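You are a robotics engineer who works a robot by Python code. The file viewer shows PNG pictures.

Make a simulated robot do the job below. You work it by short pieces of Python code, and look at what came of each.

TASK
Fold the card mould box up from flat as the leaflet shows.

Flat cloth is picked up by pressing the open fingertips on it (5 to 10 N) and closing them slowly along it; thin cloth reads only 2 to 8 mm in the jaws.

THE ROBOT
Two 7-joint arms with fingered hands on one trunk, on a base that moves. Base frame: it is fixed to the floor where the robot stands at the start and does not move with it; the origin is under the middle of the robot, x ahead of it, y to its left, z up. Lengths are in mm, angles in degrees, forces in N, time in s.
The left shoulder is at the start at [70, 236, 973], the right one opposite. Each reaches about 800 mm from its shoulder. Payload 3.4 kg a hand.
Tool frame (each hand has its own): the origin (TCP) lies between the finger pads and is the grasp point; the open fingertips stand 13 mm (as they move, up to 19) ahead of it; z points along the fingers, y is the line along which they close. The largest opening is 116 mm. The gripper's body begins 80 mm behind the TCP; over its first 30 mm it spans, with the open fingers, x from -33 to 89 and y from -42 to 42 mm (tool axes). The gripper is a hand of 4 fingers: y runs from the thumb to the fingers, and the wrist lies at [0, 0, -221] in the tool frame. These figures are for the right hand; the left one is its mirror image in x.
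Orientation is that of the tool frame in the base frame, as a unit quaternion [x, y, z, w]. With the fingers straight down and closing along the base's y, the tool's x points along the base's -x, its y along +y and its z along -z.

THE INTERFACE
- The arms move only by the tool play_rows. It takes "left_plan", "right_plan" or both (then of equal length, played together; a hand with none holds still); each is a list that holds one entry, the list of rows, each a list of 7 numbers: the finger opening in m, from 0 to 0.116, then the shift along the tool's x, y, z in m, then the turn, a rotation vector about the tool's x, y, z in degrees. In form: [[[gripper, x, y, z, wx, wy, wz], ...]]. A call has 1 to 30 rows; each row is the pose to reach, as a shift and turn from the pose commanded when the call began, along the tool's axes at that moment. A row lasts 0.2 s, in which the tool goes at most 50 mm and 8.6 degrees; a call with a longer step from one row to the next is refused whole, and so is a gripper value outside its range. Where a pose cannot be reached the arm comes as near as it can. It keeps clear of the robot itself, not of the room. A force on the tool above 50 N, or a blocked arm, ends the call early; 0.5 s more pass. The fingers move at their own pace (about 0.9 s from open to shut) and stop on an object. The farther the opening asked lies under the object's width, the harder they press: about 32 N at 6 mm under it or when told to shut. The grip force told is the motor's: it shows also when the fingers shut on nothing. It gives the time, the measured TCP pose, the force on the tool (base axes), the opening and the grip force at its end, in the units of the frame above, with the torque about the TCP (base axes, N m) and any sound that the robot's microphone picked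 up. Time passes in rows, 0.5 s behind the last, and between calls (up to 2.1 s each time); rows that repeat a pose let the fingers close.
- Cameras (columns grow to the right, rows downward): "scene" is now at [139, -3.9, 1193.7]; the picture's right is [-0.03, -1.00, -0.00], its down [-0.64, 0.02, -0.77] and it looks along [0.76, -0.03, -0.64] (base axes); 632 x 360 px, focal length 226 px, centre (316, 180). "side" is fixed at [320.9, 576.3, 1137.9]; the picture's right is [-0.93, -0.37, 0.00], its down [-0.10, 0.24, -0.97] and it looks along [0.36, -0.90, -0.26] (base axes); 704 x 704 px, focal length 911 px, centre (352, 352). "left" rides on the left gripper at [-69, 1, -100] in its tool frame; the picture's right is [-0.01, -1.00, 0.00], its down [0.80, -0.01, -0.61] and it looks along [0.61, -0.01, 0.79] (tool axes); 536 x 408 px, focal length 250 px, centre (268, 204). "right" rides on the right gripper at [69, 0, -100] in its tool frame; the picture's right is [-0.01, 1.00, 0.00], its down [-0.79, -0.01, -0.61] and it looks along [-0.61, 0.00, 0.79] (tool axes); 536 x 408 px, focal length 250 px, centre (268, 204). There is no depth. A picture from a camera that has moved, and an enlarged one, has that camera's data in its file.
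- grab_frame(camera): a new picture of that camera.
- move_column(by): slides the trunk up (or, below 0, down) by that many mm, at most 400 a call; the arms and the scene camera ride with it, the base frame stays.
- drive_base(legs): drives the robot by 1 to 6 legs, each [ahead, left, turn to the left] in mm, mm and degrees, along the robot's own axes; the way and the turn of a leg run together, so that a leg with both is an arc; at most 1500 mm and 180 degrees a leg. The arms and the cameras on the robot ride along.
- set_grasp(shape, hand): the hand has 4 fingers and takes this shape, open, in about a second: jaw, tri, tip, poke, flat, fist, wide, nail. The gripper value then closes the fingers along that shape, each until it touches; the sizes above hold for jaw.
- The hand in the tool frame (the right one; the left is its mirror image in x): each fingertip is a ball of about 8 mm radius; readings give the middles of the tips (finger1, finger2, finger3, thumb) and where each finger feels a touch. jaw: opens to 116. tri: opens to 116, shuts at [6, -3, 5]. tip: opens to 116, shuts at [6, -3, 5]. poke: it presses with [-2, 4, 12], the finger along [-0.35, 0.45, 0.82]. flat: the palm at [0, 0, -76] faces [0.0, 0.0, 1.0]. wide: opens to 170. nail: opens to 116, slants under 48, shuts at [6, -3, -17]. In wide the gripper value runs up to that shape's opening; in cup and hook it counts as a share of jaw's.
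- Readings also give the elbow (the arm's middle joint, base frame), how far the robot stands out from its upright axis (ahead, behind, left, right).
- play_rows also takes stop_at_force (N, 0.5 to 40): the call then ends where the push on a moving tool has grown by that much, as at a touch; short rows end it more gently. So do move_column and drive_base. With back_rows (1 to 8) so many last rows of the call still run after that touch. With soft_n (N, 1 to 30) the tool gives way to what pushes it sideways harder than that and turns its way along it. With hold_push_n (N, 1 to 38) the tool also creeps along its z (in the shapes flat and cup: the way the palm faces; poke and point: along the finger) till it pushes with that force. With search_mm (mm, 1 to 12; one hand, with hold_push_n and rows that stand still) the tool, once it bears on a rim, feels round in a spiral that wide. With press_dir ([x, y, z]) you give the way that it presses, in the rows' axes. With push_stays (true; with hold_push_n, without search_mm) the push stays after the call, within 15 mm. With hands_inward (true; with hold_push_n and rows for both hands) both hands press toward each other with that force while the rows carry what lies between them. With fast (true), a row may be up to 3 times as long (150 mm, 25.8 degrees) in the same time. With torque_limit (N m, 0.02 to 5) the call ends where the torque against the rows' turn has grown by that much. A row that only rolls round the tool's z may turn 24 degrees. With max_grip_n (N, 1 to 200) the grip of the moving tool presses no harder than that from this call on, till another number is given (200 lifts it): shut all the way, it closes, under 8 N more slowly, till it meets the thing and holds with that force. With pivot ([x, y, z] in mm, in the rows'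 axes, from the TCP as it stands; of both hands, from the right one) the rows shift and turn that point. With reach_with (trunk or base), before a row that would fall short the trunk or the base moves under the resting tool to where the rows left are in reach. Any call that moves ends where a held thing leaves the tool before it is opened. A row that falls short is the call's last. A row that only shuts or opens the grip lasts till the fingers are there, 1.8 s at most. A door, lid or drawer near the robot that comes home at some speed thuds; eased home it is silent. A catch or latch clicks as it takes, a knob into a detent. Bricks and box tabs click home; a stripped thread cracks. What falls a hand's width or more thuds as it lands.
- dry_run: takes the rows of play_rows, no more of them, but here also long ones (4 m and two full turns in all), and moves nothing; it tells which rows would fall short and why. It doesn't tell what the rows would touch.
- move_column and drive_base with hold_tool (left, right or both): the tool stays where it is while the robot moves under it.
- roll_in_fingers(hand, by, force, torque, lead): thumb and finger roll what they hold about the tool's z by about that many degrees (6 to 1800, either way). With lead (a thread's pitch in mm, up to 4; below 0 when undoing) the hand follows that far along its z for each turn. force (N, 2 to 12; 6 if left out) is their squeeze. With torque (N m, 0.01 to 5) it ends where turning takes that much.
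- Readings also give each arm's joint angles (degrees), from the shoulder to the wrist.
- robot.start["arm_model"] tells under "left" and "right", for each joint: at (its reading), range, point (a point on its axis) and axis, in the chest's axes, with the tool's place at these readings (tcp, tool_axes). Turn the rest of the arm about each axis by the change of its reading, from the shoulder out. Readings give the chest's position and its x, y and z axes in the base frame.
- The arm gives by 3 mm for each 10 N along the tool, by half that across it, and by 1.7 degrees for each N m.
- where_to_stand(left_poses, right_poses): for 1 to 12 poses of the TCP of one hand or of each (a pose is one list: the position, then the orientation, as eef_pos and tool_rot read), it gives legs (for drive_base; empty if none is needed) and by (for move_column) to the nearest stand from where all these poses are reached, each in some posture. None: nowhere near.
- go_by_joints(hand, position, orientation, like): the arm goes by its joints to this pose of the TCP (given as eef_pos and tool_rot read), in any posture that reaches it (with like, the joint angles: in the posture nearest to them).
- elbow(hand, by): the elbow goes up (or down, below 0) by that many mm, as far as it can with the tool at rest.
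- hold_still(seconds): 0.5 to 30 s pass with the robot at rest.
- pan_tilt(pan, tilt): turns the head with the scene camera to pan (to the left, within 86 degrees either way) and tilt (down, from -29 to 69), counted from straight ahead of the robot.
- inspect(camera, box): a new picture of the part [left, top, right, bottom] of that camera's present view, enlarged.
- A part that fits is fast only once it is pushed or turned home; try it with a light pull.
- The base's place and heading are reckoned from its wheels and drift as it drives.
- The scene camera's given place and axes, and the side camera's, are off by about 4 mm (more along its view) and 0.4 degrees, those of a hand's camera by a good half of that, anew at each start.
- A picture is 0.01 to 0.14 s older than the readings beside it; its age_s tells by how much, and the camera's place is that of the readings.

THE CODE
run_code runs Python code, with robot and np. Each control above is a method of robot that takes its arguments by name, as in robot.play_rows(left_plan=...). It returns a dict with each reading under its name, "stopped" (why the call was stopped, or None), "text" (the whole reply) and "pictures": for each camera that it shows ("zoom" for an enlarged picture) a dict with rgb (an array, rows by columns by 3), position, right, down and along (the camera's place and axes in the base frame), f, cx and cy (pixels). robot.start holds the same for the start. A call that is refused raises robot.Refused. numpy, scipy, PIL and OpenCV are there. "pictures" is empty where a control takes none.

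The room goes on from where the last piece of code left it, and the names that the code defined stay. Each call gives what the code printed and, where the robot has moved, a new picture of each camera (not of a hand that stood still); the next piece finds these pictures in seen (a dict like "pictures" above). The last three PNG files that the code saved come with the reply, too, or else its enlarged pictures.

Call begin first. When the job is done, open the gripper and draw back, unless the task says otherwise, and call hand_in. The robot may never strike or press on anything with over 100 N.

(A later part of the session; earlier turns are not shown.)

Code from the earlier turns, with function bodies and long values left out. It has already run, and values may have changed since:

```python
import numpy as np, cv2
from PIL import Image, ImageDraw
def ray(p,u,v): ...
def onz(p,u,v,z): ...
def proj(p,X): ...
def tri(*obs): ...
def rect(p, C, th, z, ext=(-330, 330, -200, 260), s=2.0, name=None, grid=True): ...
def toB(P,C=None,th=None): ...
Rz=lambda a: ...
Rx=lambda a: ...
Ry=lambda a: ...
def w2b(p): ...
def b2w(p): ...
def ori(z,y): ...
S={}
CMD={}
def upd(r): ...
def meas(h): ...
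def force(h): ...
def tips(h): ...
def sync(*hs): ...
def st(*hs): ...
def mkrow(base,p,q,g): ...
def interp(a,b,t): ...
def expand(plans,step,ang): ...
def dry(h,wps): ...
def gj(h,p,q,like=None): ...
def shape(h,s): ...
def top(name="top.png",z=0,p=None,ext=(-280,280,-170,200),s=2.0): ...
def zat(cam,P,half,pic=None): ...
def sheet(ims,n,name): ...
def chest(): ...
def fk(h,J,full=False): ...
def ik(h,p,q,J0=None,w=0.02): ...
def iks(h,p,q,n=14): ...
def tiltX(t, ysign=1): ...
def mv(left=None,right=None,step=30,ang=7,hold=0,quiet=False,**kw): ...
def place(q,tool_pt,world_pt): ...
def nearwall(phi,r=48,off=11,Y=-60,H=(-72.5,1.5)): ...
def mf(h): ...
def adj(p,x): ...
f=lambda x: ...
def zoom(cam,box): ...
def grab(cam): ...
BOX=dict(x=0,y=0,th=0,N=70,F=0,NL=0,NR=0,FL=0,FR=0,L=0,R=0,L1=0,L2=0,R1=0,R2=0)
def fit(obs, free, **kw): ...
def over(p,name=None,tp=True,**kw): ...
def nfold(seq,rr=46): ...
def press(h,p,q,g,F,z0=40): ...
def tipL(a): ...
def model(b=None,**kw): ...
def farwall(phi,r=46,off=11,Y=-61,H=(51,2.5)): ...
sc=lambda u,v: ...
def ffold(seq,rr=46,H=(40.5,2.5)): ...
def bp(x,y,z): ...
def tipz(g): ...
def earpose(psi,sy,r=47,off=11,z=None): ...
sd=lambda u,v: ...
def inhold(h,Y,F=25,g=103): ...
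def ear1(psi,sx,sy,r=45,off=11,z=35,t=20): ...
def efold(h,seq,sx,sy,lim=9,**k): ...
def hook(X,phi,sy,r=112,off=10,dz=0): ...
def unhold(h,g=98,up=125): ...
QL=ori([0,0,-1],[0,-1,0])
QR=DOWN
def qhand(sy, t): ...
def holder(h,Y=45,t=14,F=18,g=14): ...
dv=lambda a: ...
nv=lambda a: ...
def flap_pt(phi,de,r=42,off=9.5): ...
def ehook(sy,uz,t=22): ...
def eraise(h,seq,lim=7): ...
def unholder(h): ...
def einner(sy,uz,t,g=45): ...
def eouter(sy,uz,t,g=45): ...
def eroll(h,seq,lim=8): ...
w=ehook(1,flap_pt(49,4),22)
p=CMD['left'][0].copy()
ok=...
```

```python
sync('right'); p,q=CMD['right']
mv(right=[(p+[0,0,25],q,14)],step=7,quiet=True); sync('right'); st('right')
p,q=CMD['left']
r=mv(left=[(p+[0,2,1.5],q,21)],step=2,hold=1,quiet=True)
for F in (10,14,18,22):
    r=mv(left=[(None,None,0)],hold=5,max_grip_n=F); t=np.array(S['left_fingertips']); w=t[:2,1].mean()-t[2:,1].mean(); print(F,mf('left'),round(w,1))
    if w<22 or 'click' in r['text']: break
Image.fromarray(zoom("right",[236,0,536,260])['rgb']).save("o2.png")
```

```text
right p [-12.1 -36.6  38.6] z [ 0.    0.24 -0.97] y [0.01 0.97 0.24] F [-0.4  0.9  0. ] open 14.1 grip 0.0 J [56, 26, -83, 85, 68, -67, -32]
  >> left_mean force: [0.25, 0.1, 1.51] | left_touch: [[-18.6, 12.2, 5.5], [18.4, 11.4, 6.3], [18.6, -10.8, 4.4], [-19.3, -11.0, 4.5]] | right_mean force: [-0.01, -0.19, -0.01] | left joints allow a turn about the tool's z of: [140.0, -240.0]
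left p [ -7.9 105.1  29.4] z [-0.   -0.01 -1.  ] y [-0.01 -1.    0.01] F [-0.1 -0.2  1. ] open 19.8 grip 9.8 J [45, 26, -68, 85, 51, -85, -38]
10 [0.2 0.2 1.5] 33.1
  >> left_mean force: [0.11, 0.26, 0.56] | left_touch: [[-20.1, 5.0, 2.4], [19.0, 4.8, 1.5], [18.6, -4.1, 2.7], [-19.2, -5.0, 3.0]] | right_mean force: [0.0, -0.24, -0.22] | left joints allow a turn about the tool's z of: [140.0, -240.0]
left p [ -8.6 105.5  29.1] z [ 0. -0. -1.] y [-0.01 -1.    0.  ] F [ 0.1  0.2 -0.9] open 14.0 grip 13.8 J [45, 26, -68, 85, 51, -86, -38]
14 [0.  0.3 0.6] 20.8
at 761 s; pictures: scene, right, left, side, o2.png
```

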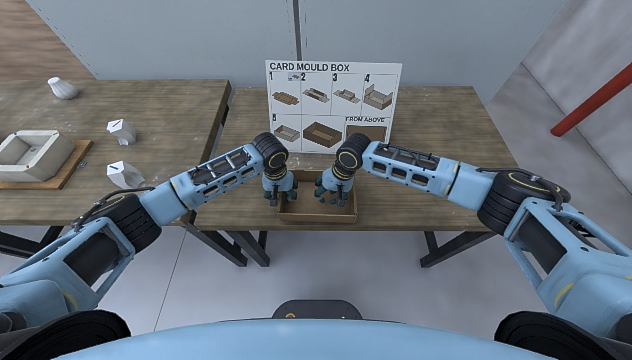

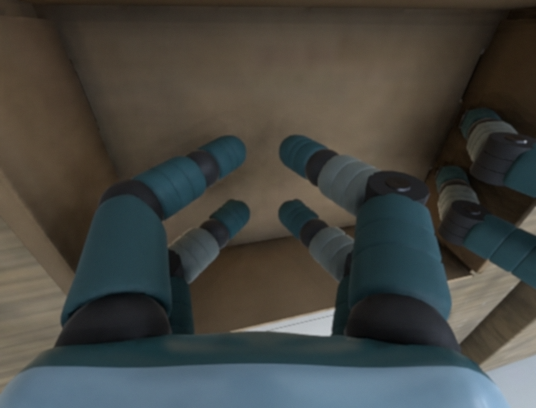

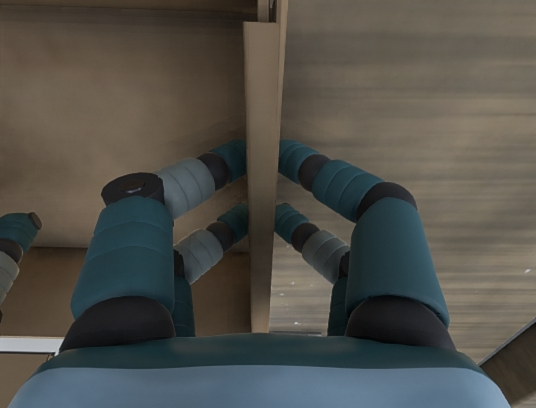

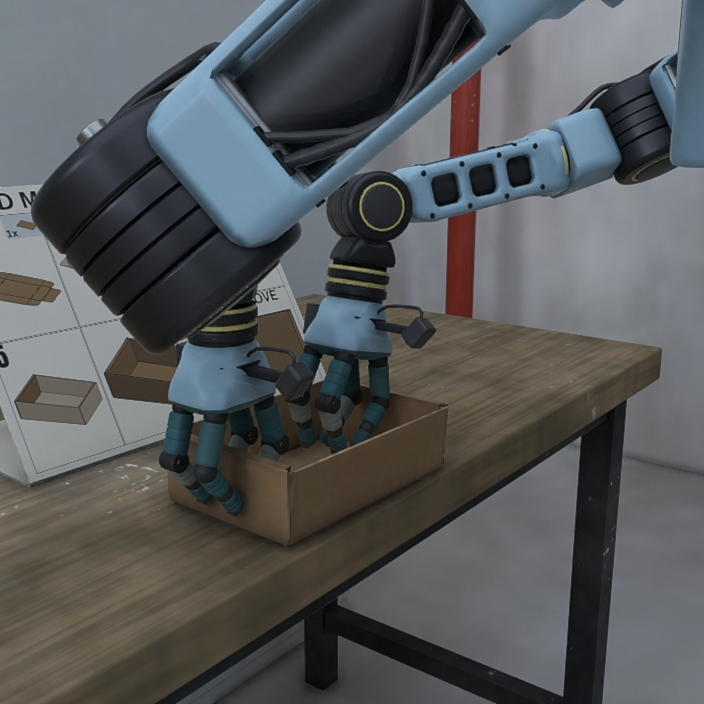

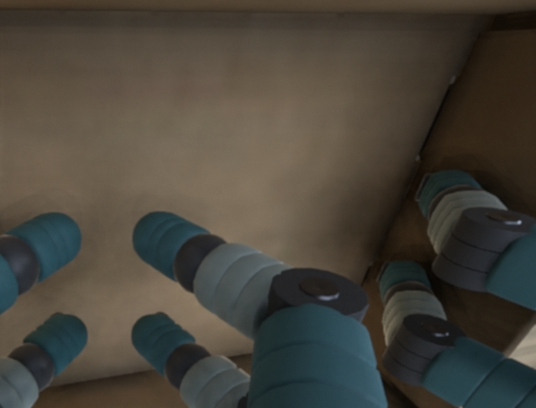

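```python
r=mv(left=[(None,None,30)],hold=5)
a=zoom("right",[440,20,536,130]); b=zoom("right",[30,30,150,200])
sheet([Image.fromarray(x['rgb']).resize((640,490)) for x in (a,b)],2,"o.png")
```

```text
>> left_mean force: [0.01, -0.16, -0.15] | right_mean force: [0.03, 0.03, -0.01] | left joints allow a turn about the tool's z of: [140.0, -240.0] | heard: click, click
left p [ -8.6 105.5  29.2] z [ 0. -0. -1.] y [-0.01 -1.    0.  ] F [ 0.9  0.8 -0.6] open 30.2 grip 0.0 J [45, 26, -68, 85, 51, -86, -38]
at 763 s; pictures: scene, left, side, o.png
```

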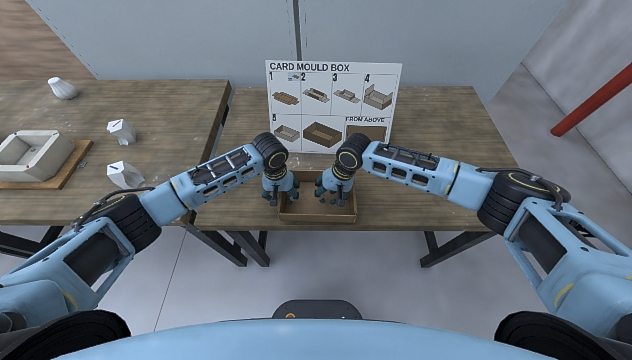

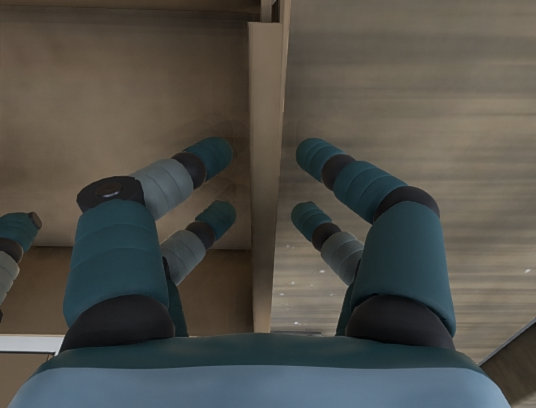

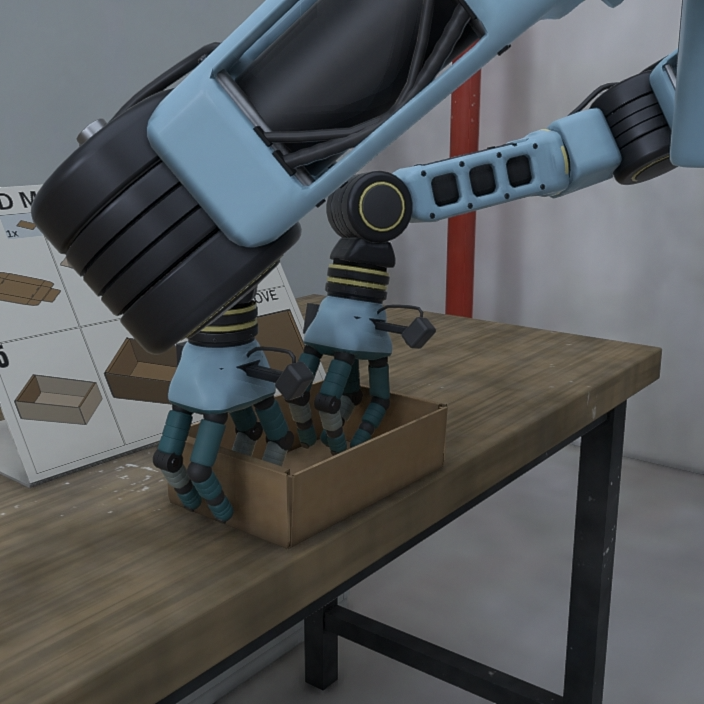

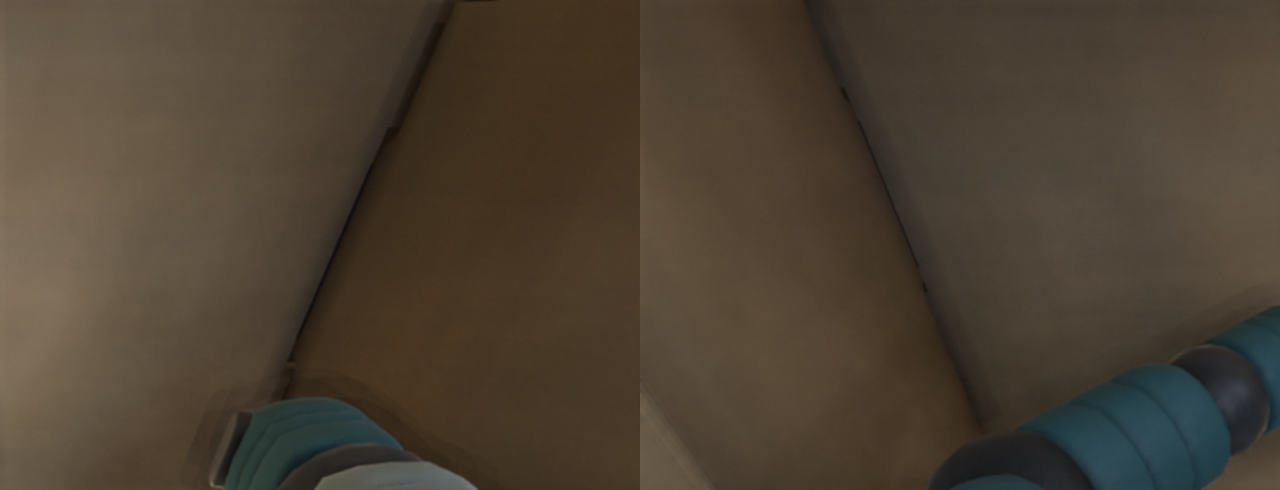

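```python
sync()
pl=CMD['left'][0].copy(); pr=CMD['right'][0].copy()
mv(left=[(pl+[0,0,110],None,30)],right=[(pr+[0,0,110],None,14)],step=12,quiet=True)
mv(left=[([-40,260,220],QL,116)],right=[([-40,-260,220],QR,116)],step=25,hold=3,quiet=True); sync()
r=upd(robot.hold_still(seconds=20)); print([l for l in r['text'].split('\n') if 'heard' in l])
zB=zoom("side",[140,350,470,580]); zS=zoom("scene",[260,155,380,235])
Image.fromarray(zB['rgb']).resize((1408,1408),Image.LANCZOS).crop((0,250,1408,1200)).save("o1.png"); Image.fromarray(zS['rgb']).resize((1264,720),Image.LANCZOS).save("o2.png")
```

```text
[]
at 789 s; pictures: scene, right, left, side, o1.png, o2.png
```

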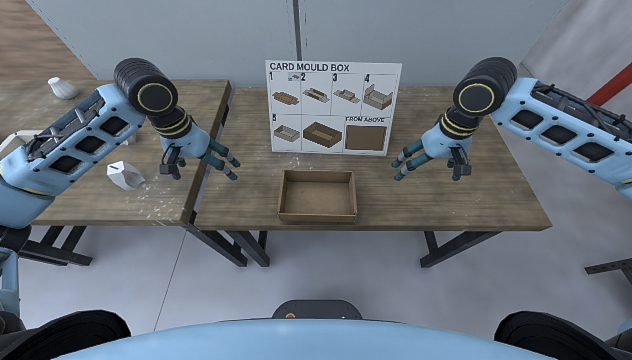

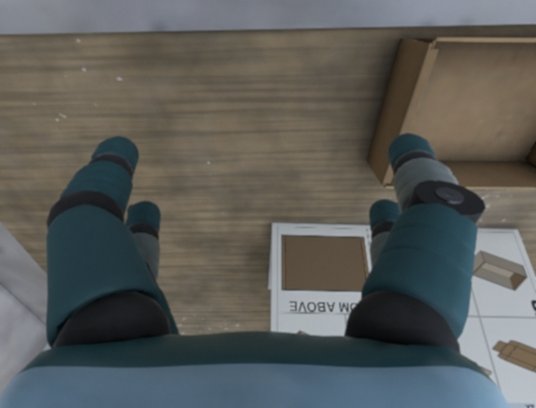

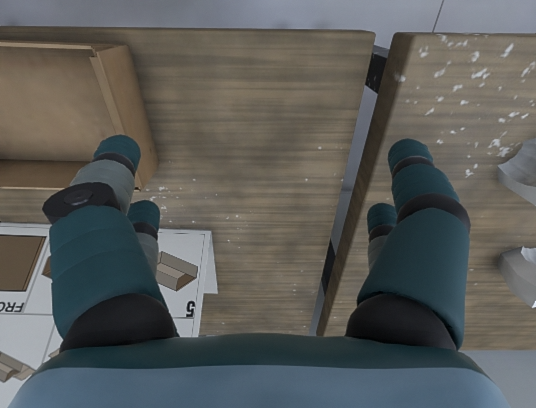

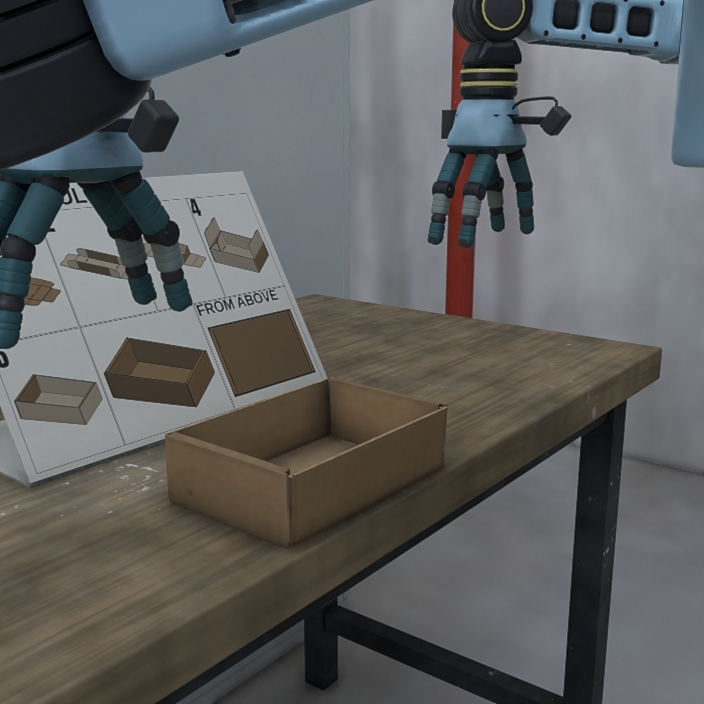

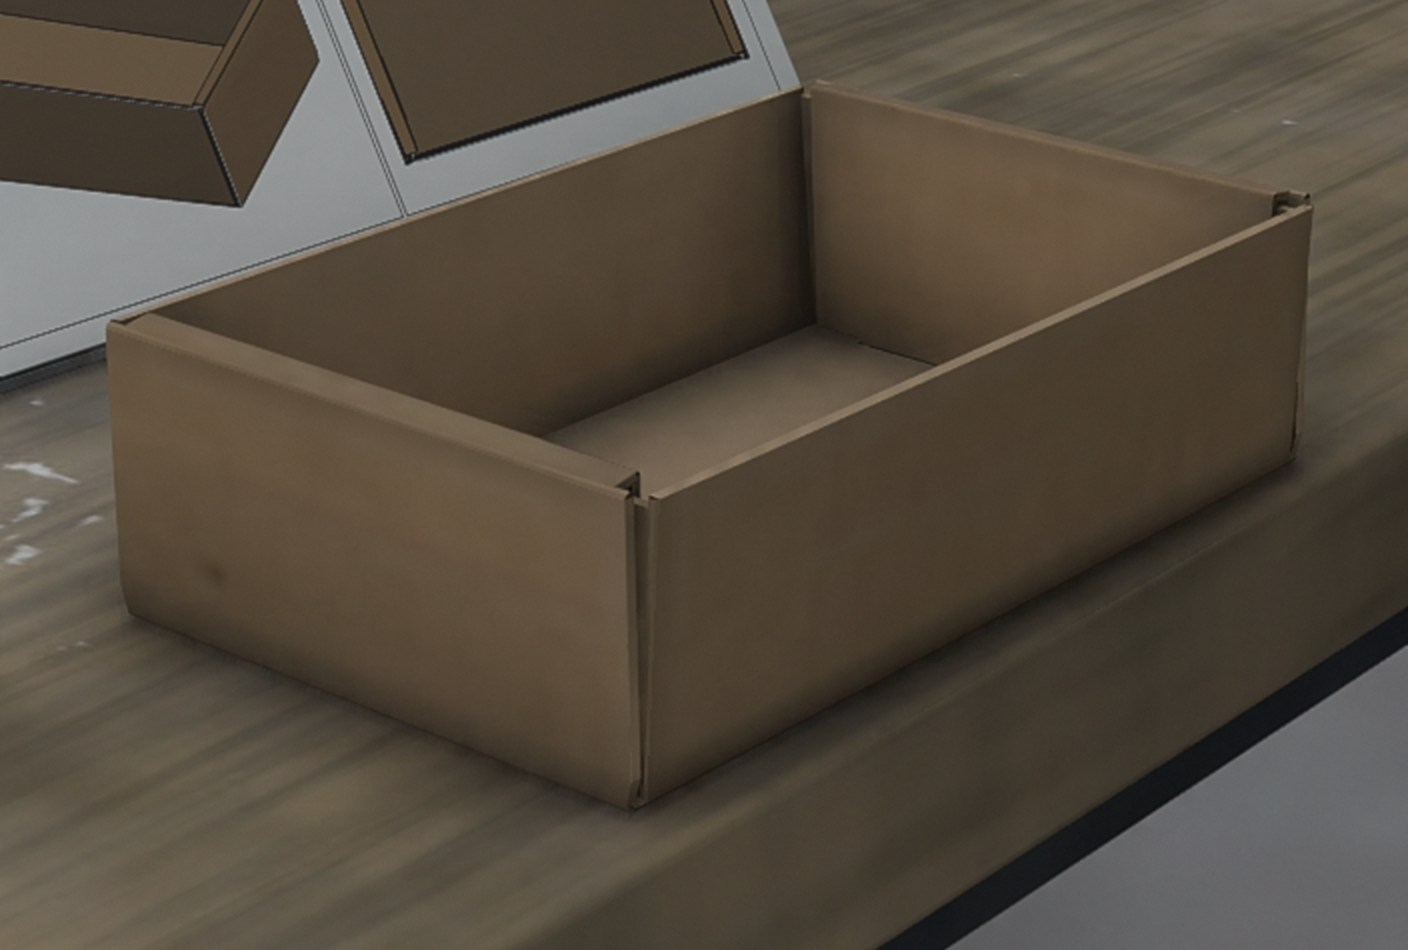

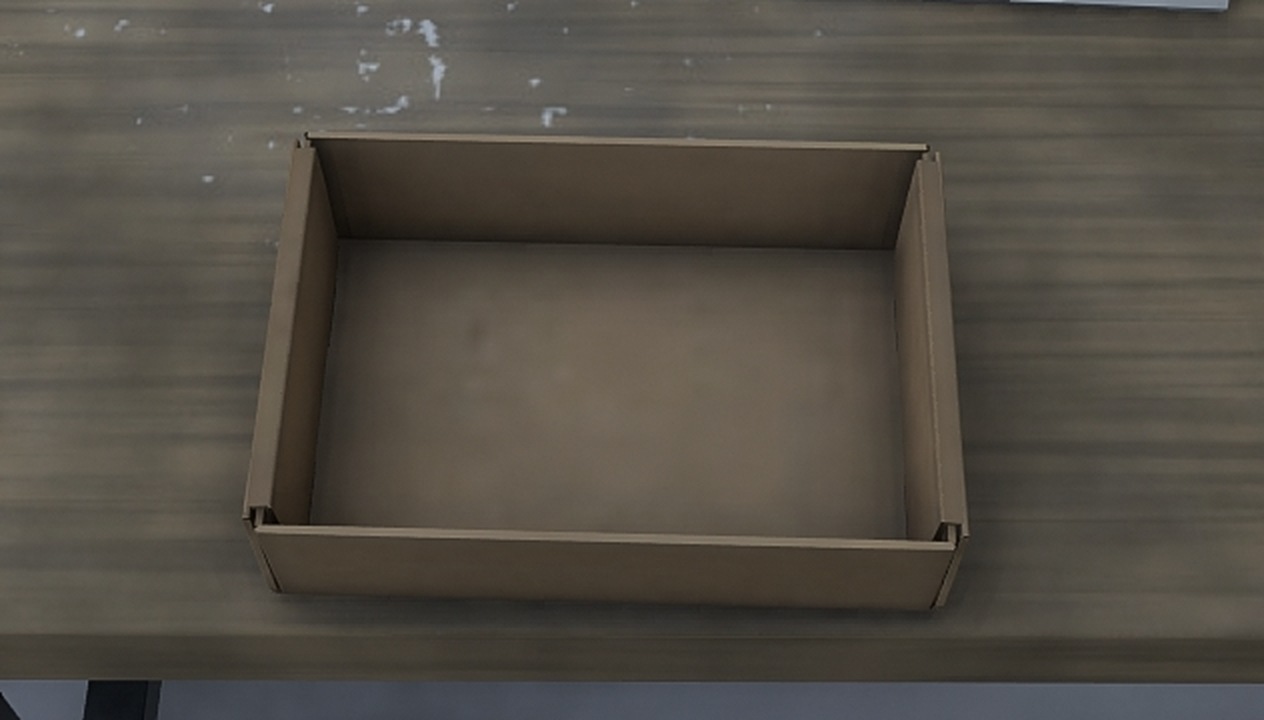

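```python
sd=lambda u,v:(u/2,(v+250)/2)
obs=[(zB,'N',2,*sd(652,500)),(zB,'N',1,*sd(1306,208)),(zB,'F',1,*sd(803,90)),(zB,'L',3,*sd(628,497)),(zB,'L',2,*sd(113,325)),(zB,'N',3,*sd(644,795)),(zB,'N',0,*sd(1292,450)),(zB,'L',1,*sd(135,608))]
obs2=[(zS,'N',2,*sc(258,528)),(zS,'N',1,*sc(953,546)),(zS,'F',2,*sc(306,135)),(zS,'F',1,*sc(928,147)),(zS,'L',3,*sc(247,517)),(zS,'L',2,*sc(298,141)),(zS,'R',3,*sc(965,535)),(zS,'R',2,*sc(937,154)),(zS,'N',3,*sc(280,588)),(zS,'N',0,*sc(933,604))]
a=fit(obs+obs2,['x','y','th','N','F','L','R'],L=90,R=90,N=88,F=88,y=-5)
p0s=robot.start['pictures']['side']['rgb']; p1s=grab('side')['rgb']
i1=Image.fromarray(np.array(p0s)).crop((0,160,360,520)); i2=Image.fromarray(np.array(p1s)).crop((0,160,360,520))
sheet([i1,i2],2,"o1.png")
zz=zoom("scene",[0,60,240,230]); Image.fromarray(zz['rgb']).save("o2.png")
```

```text
{'x': np.float64(-16.9), 'y': np.float64(-3.6), 'th': np.float64(-1.4), 'N': np.float64(87.5), 'F': np.float64(87.2), 'L': np.float64(89.1), 'R': np.float64(89.8)} res 4.4
at 789 s; pictures: o1.png, o2.png
```

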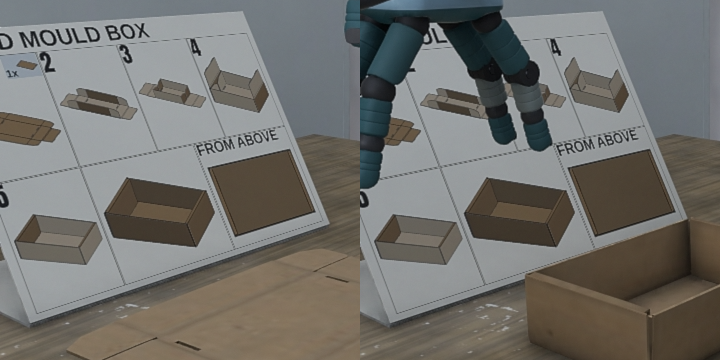

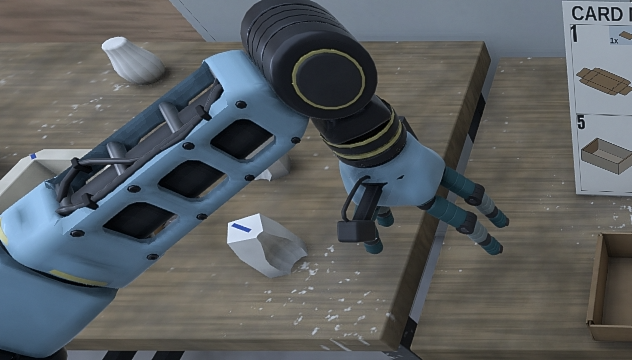

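Request:
hand_in()

```text
Handed in.
```

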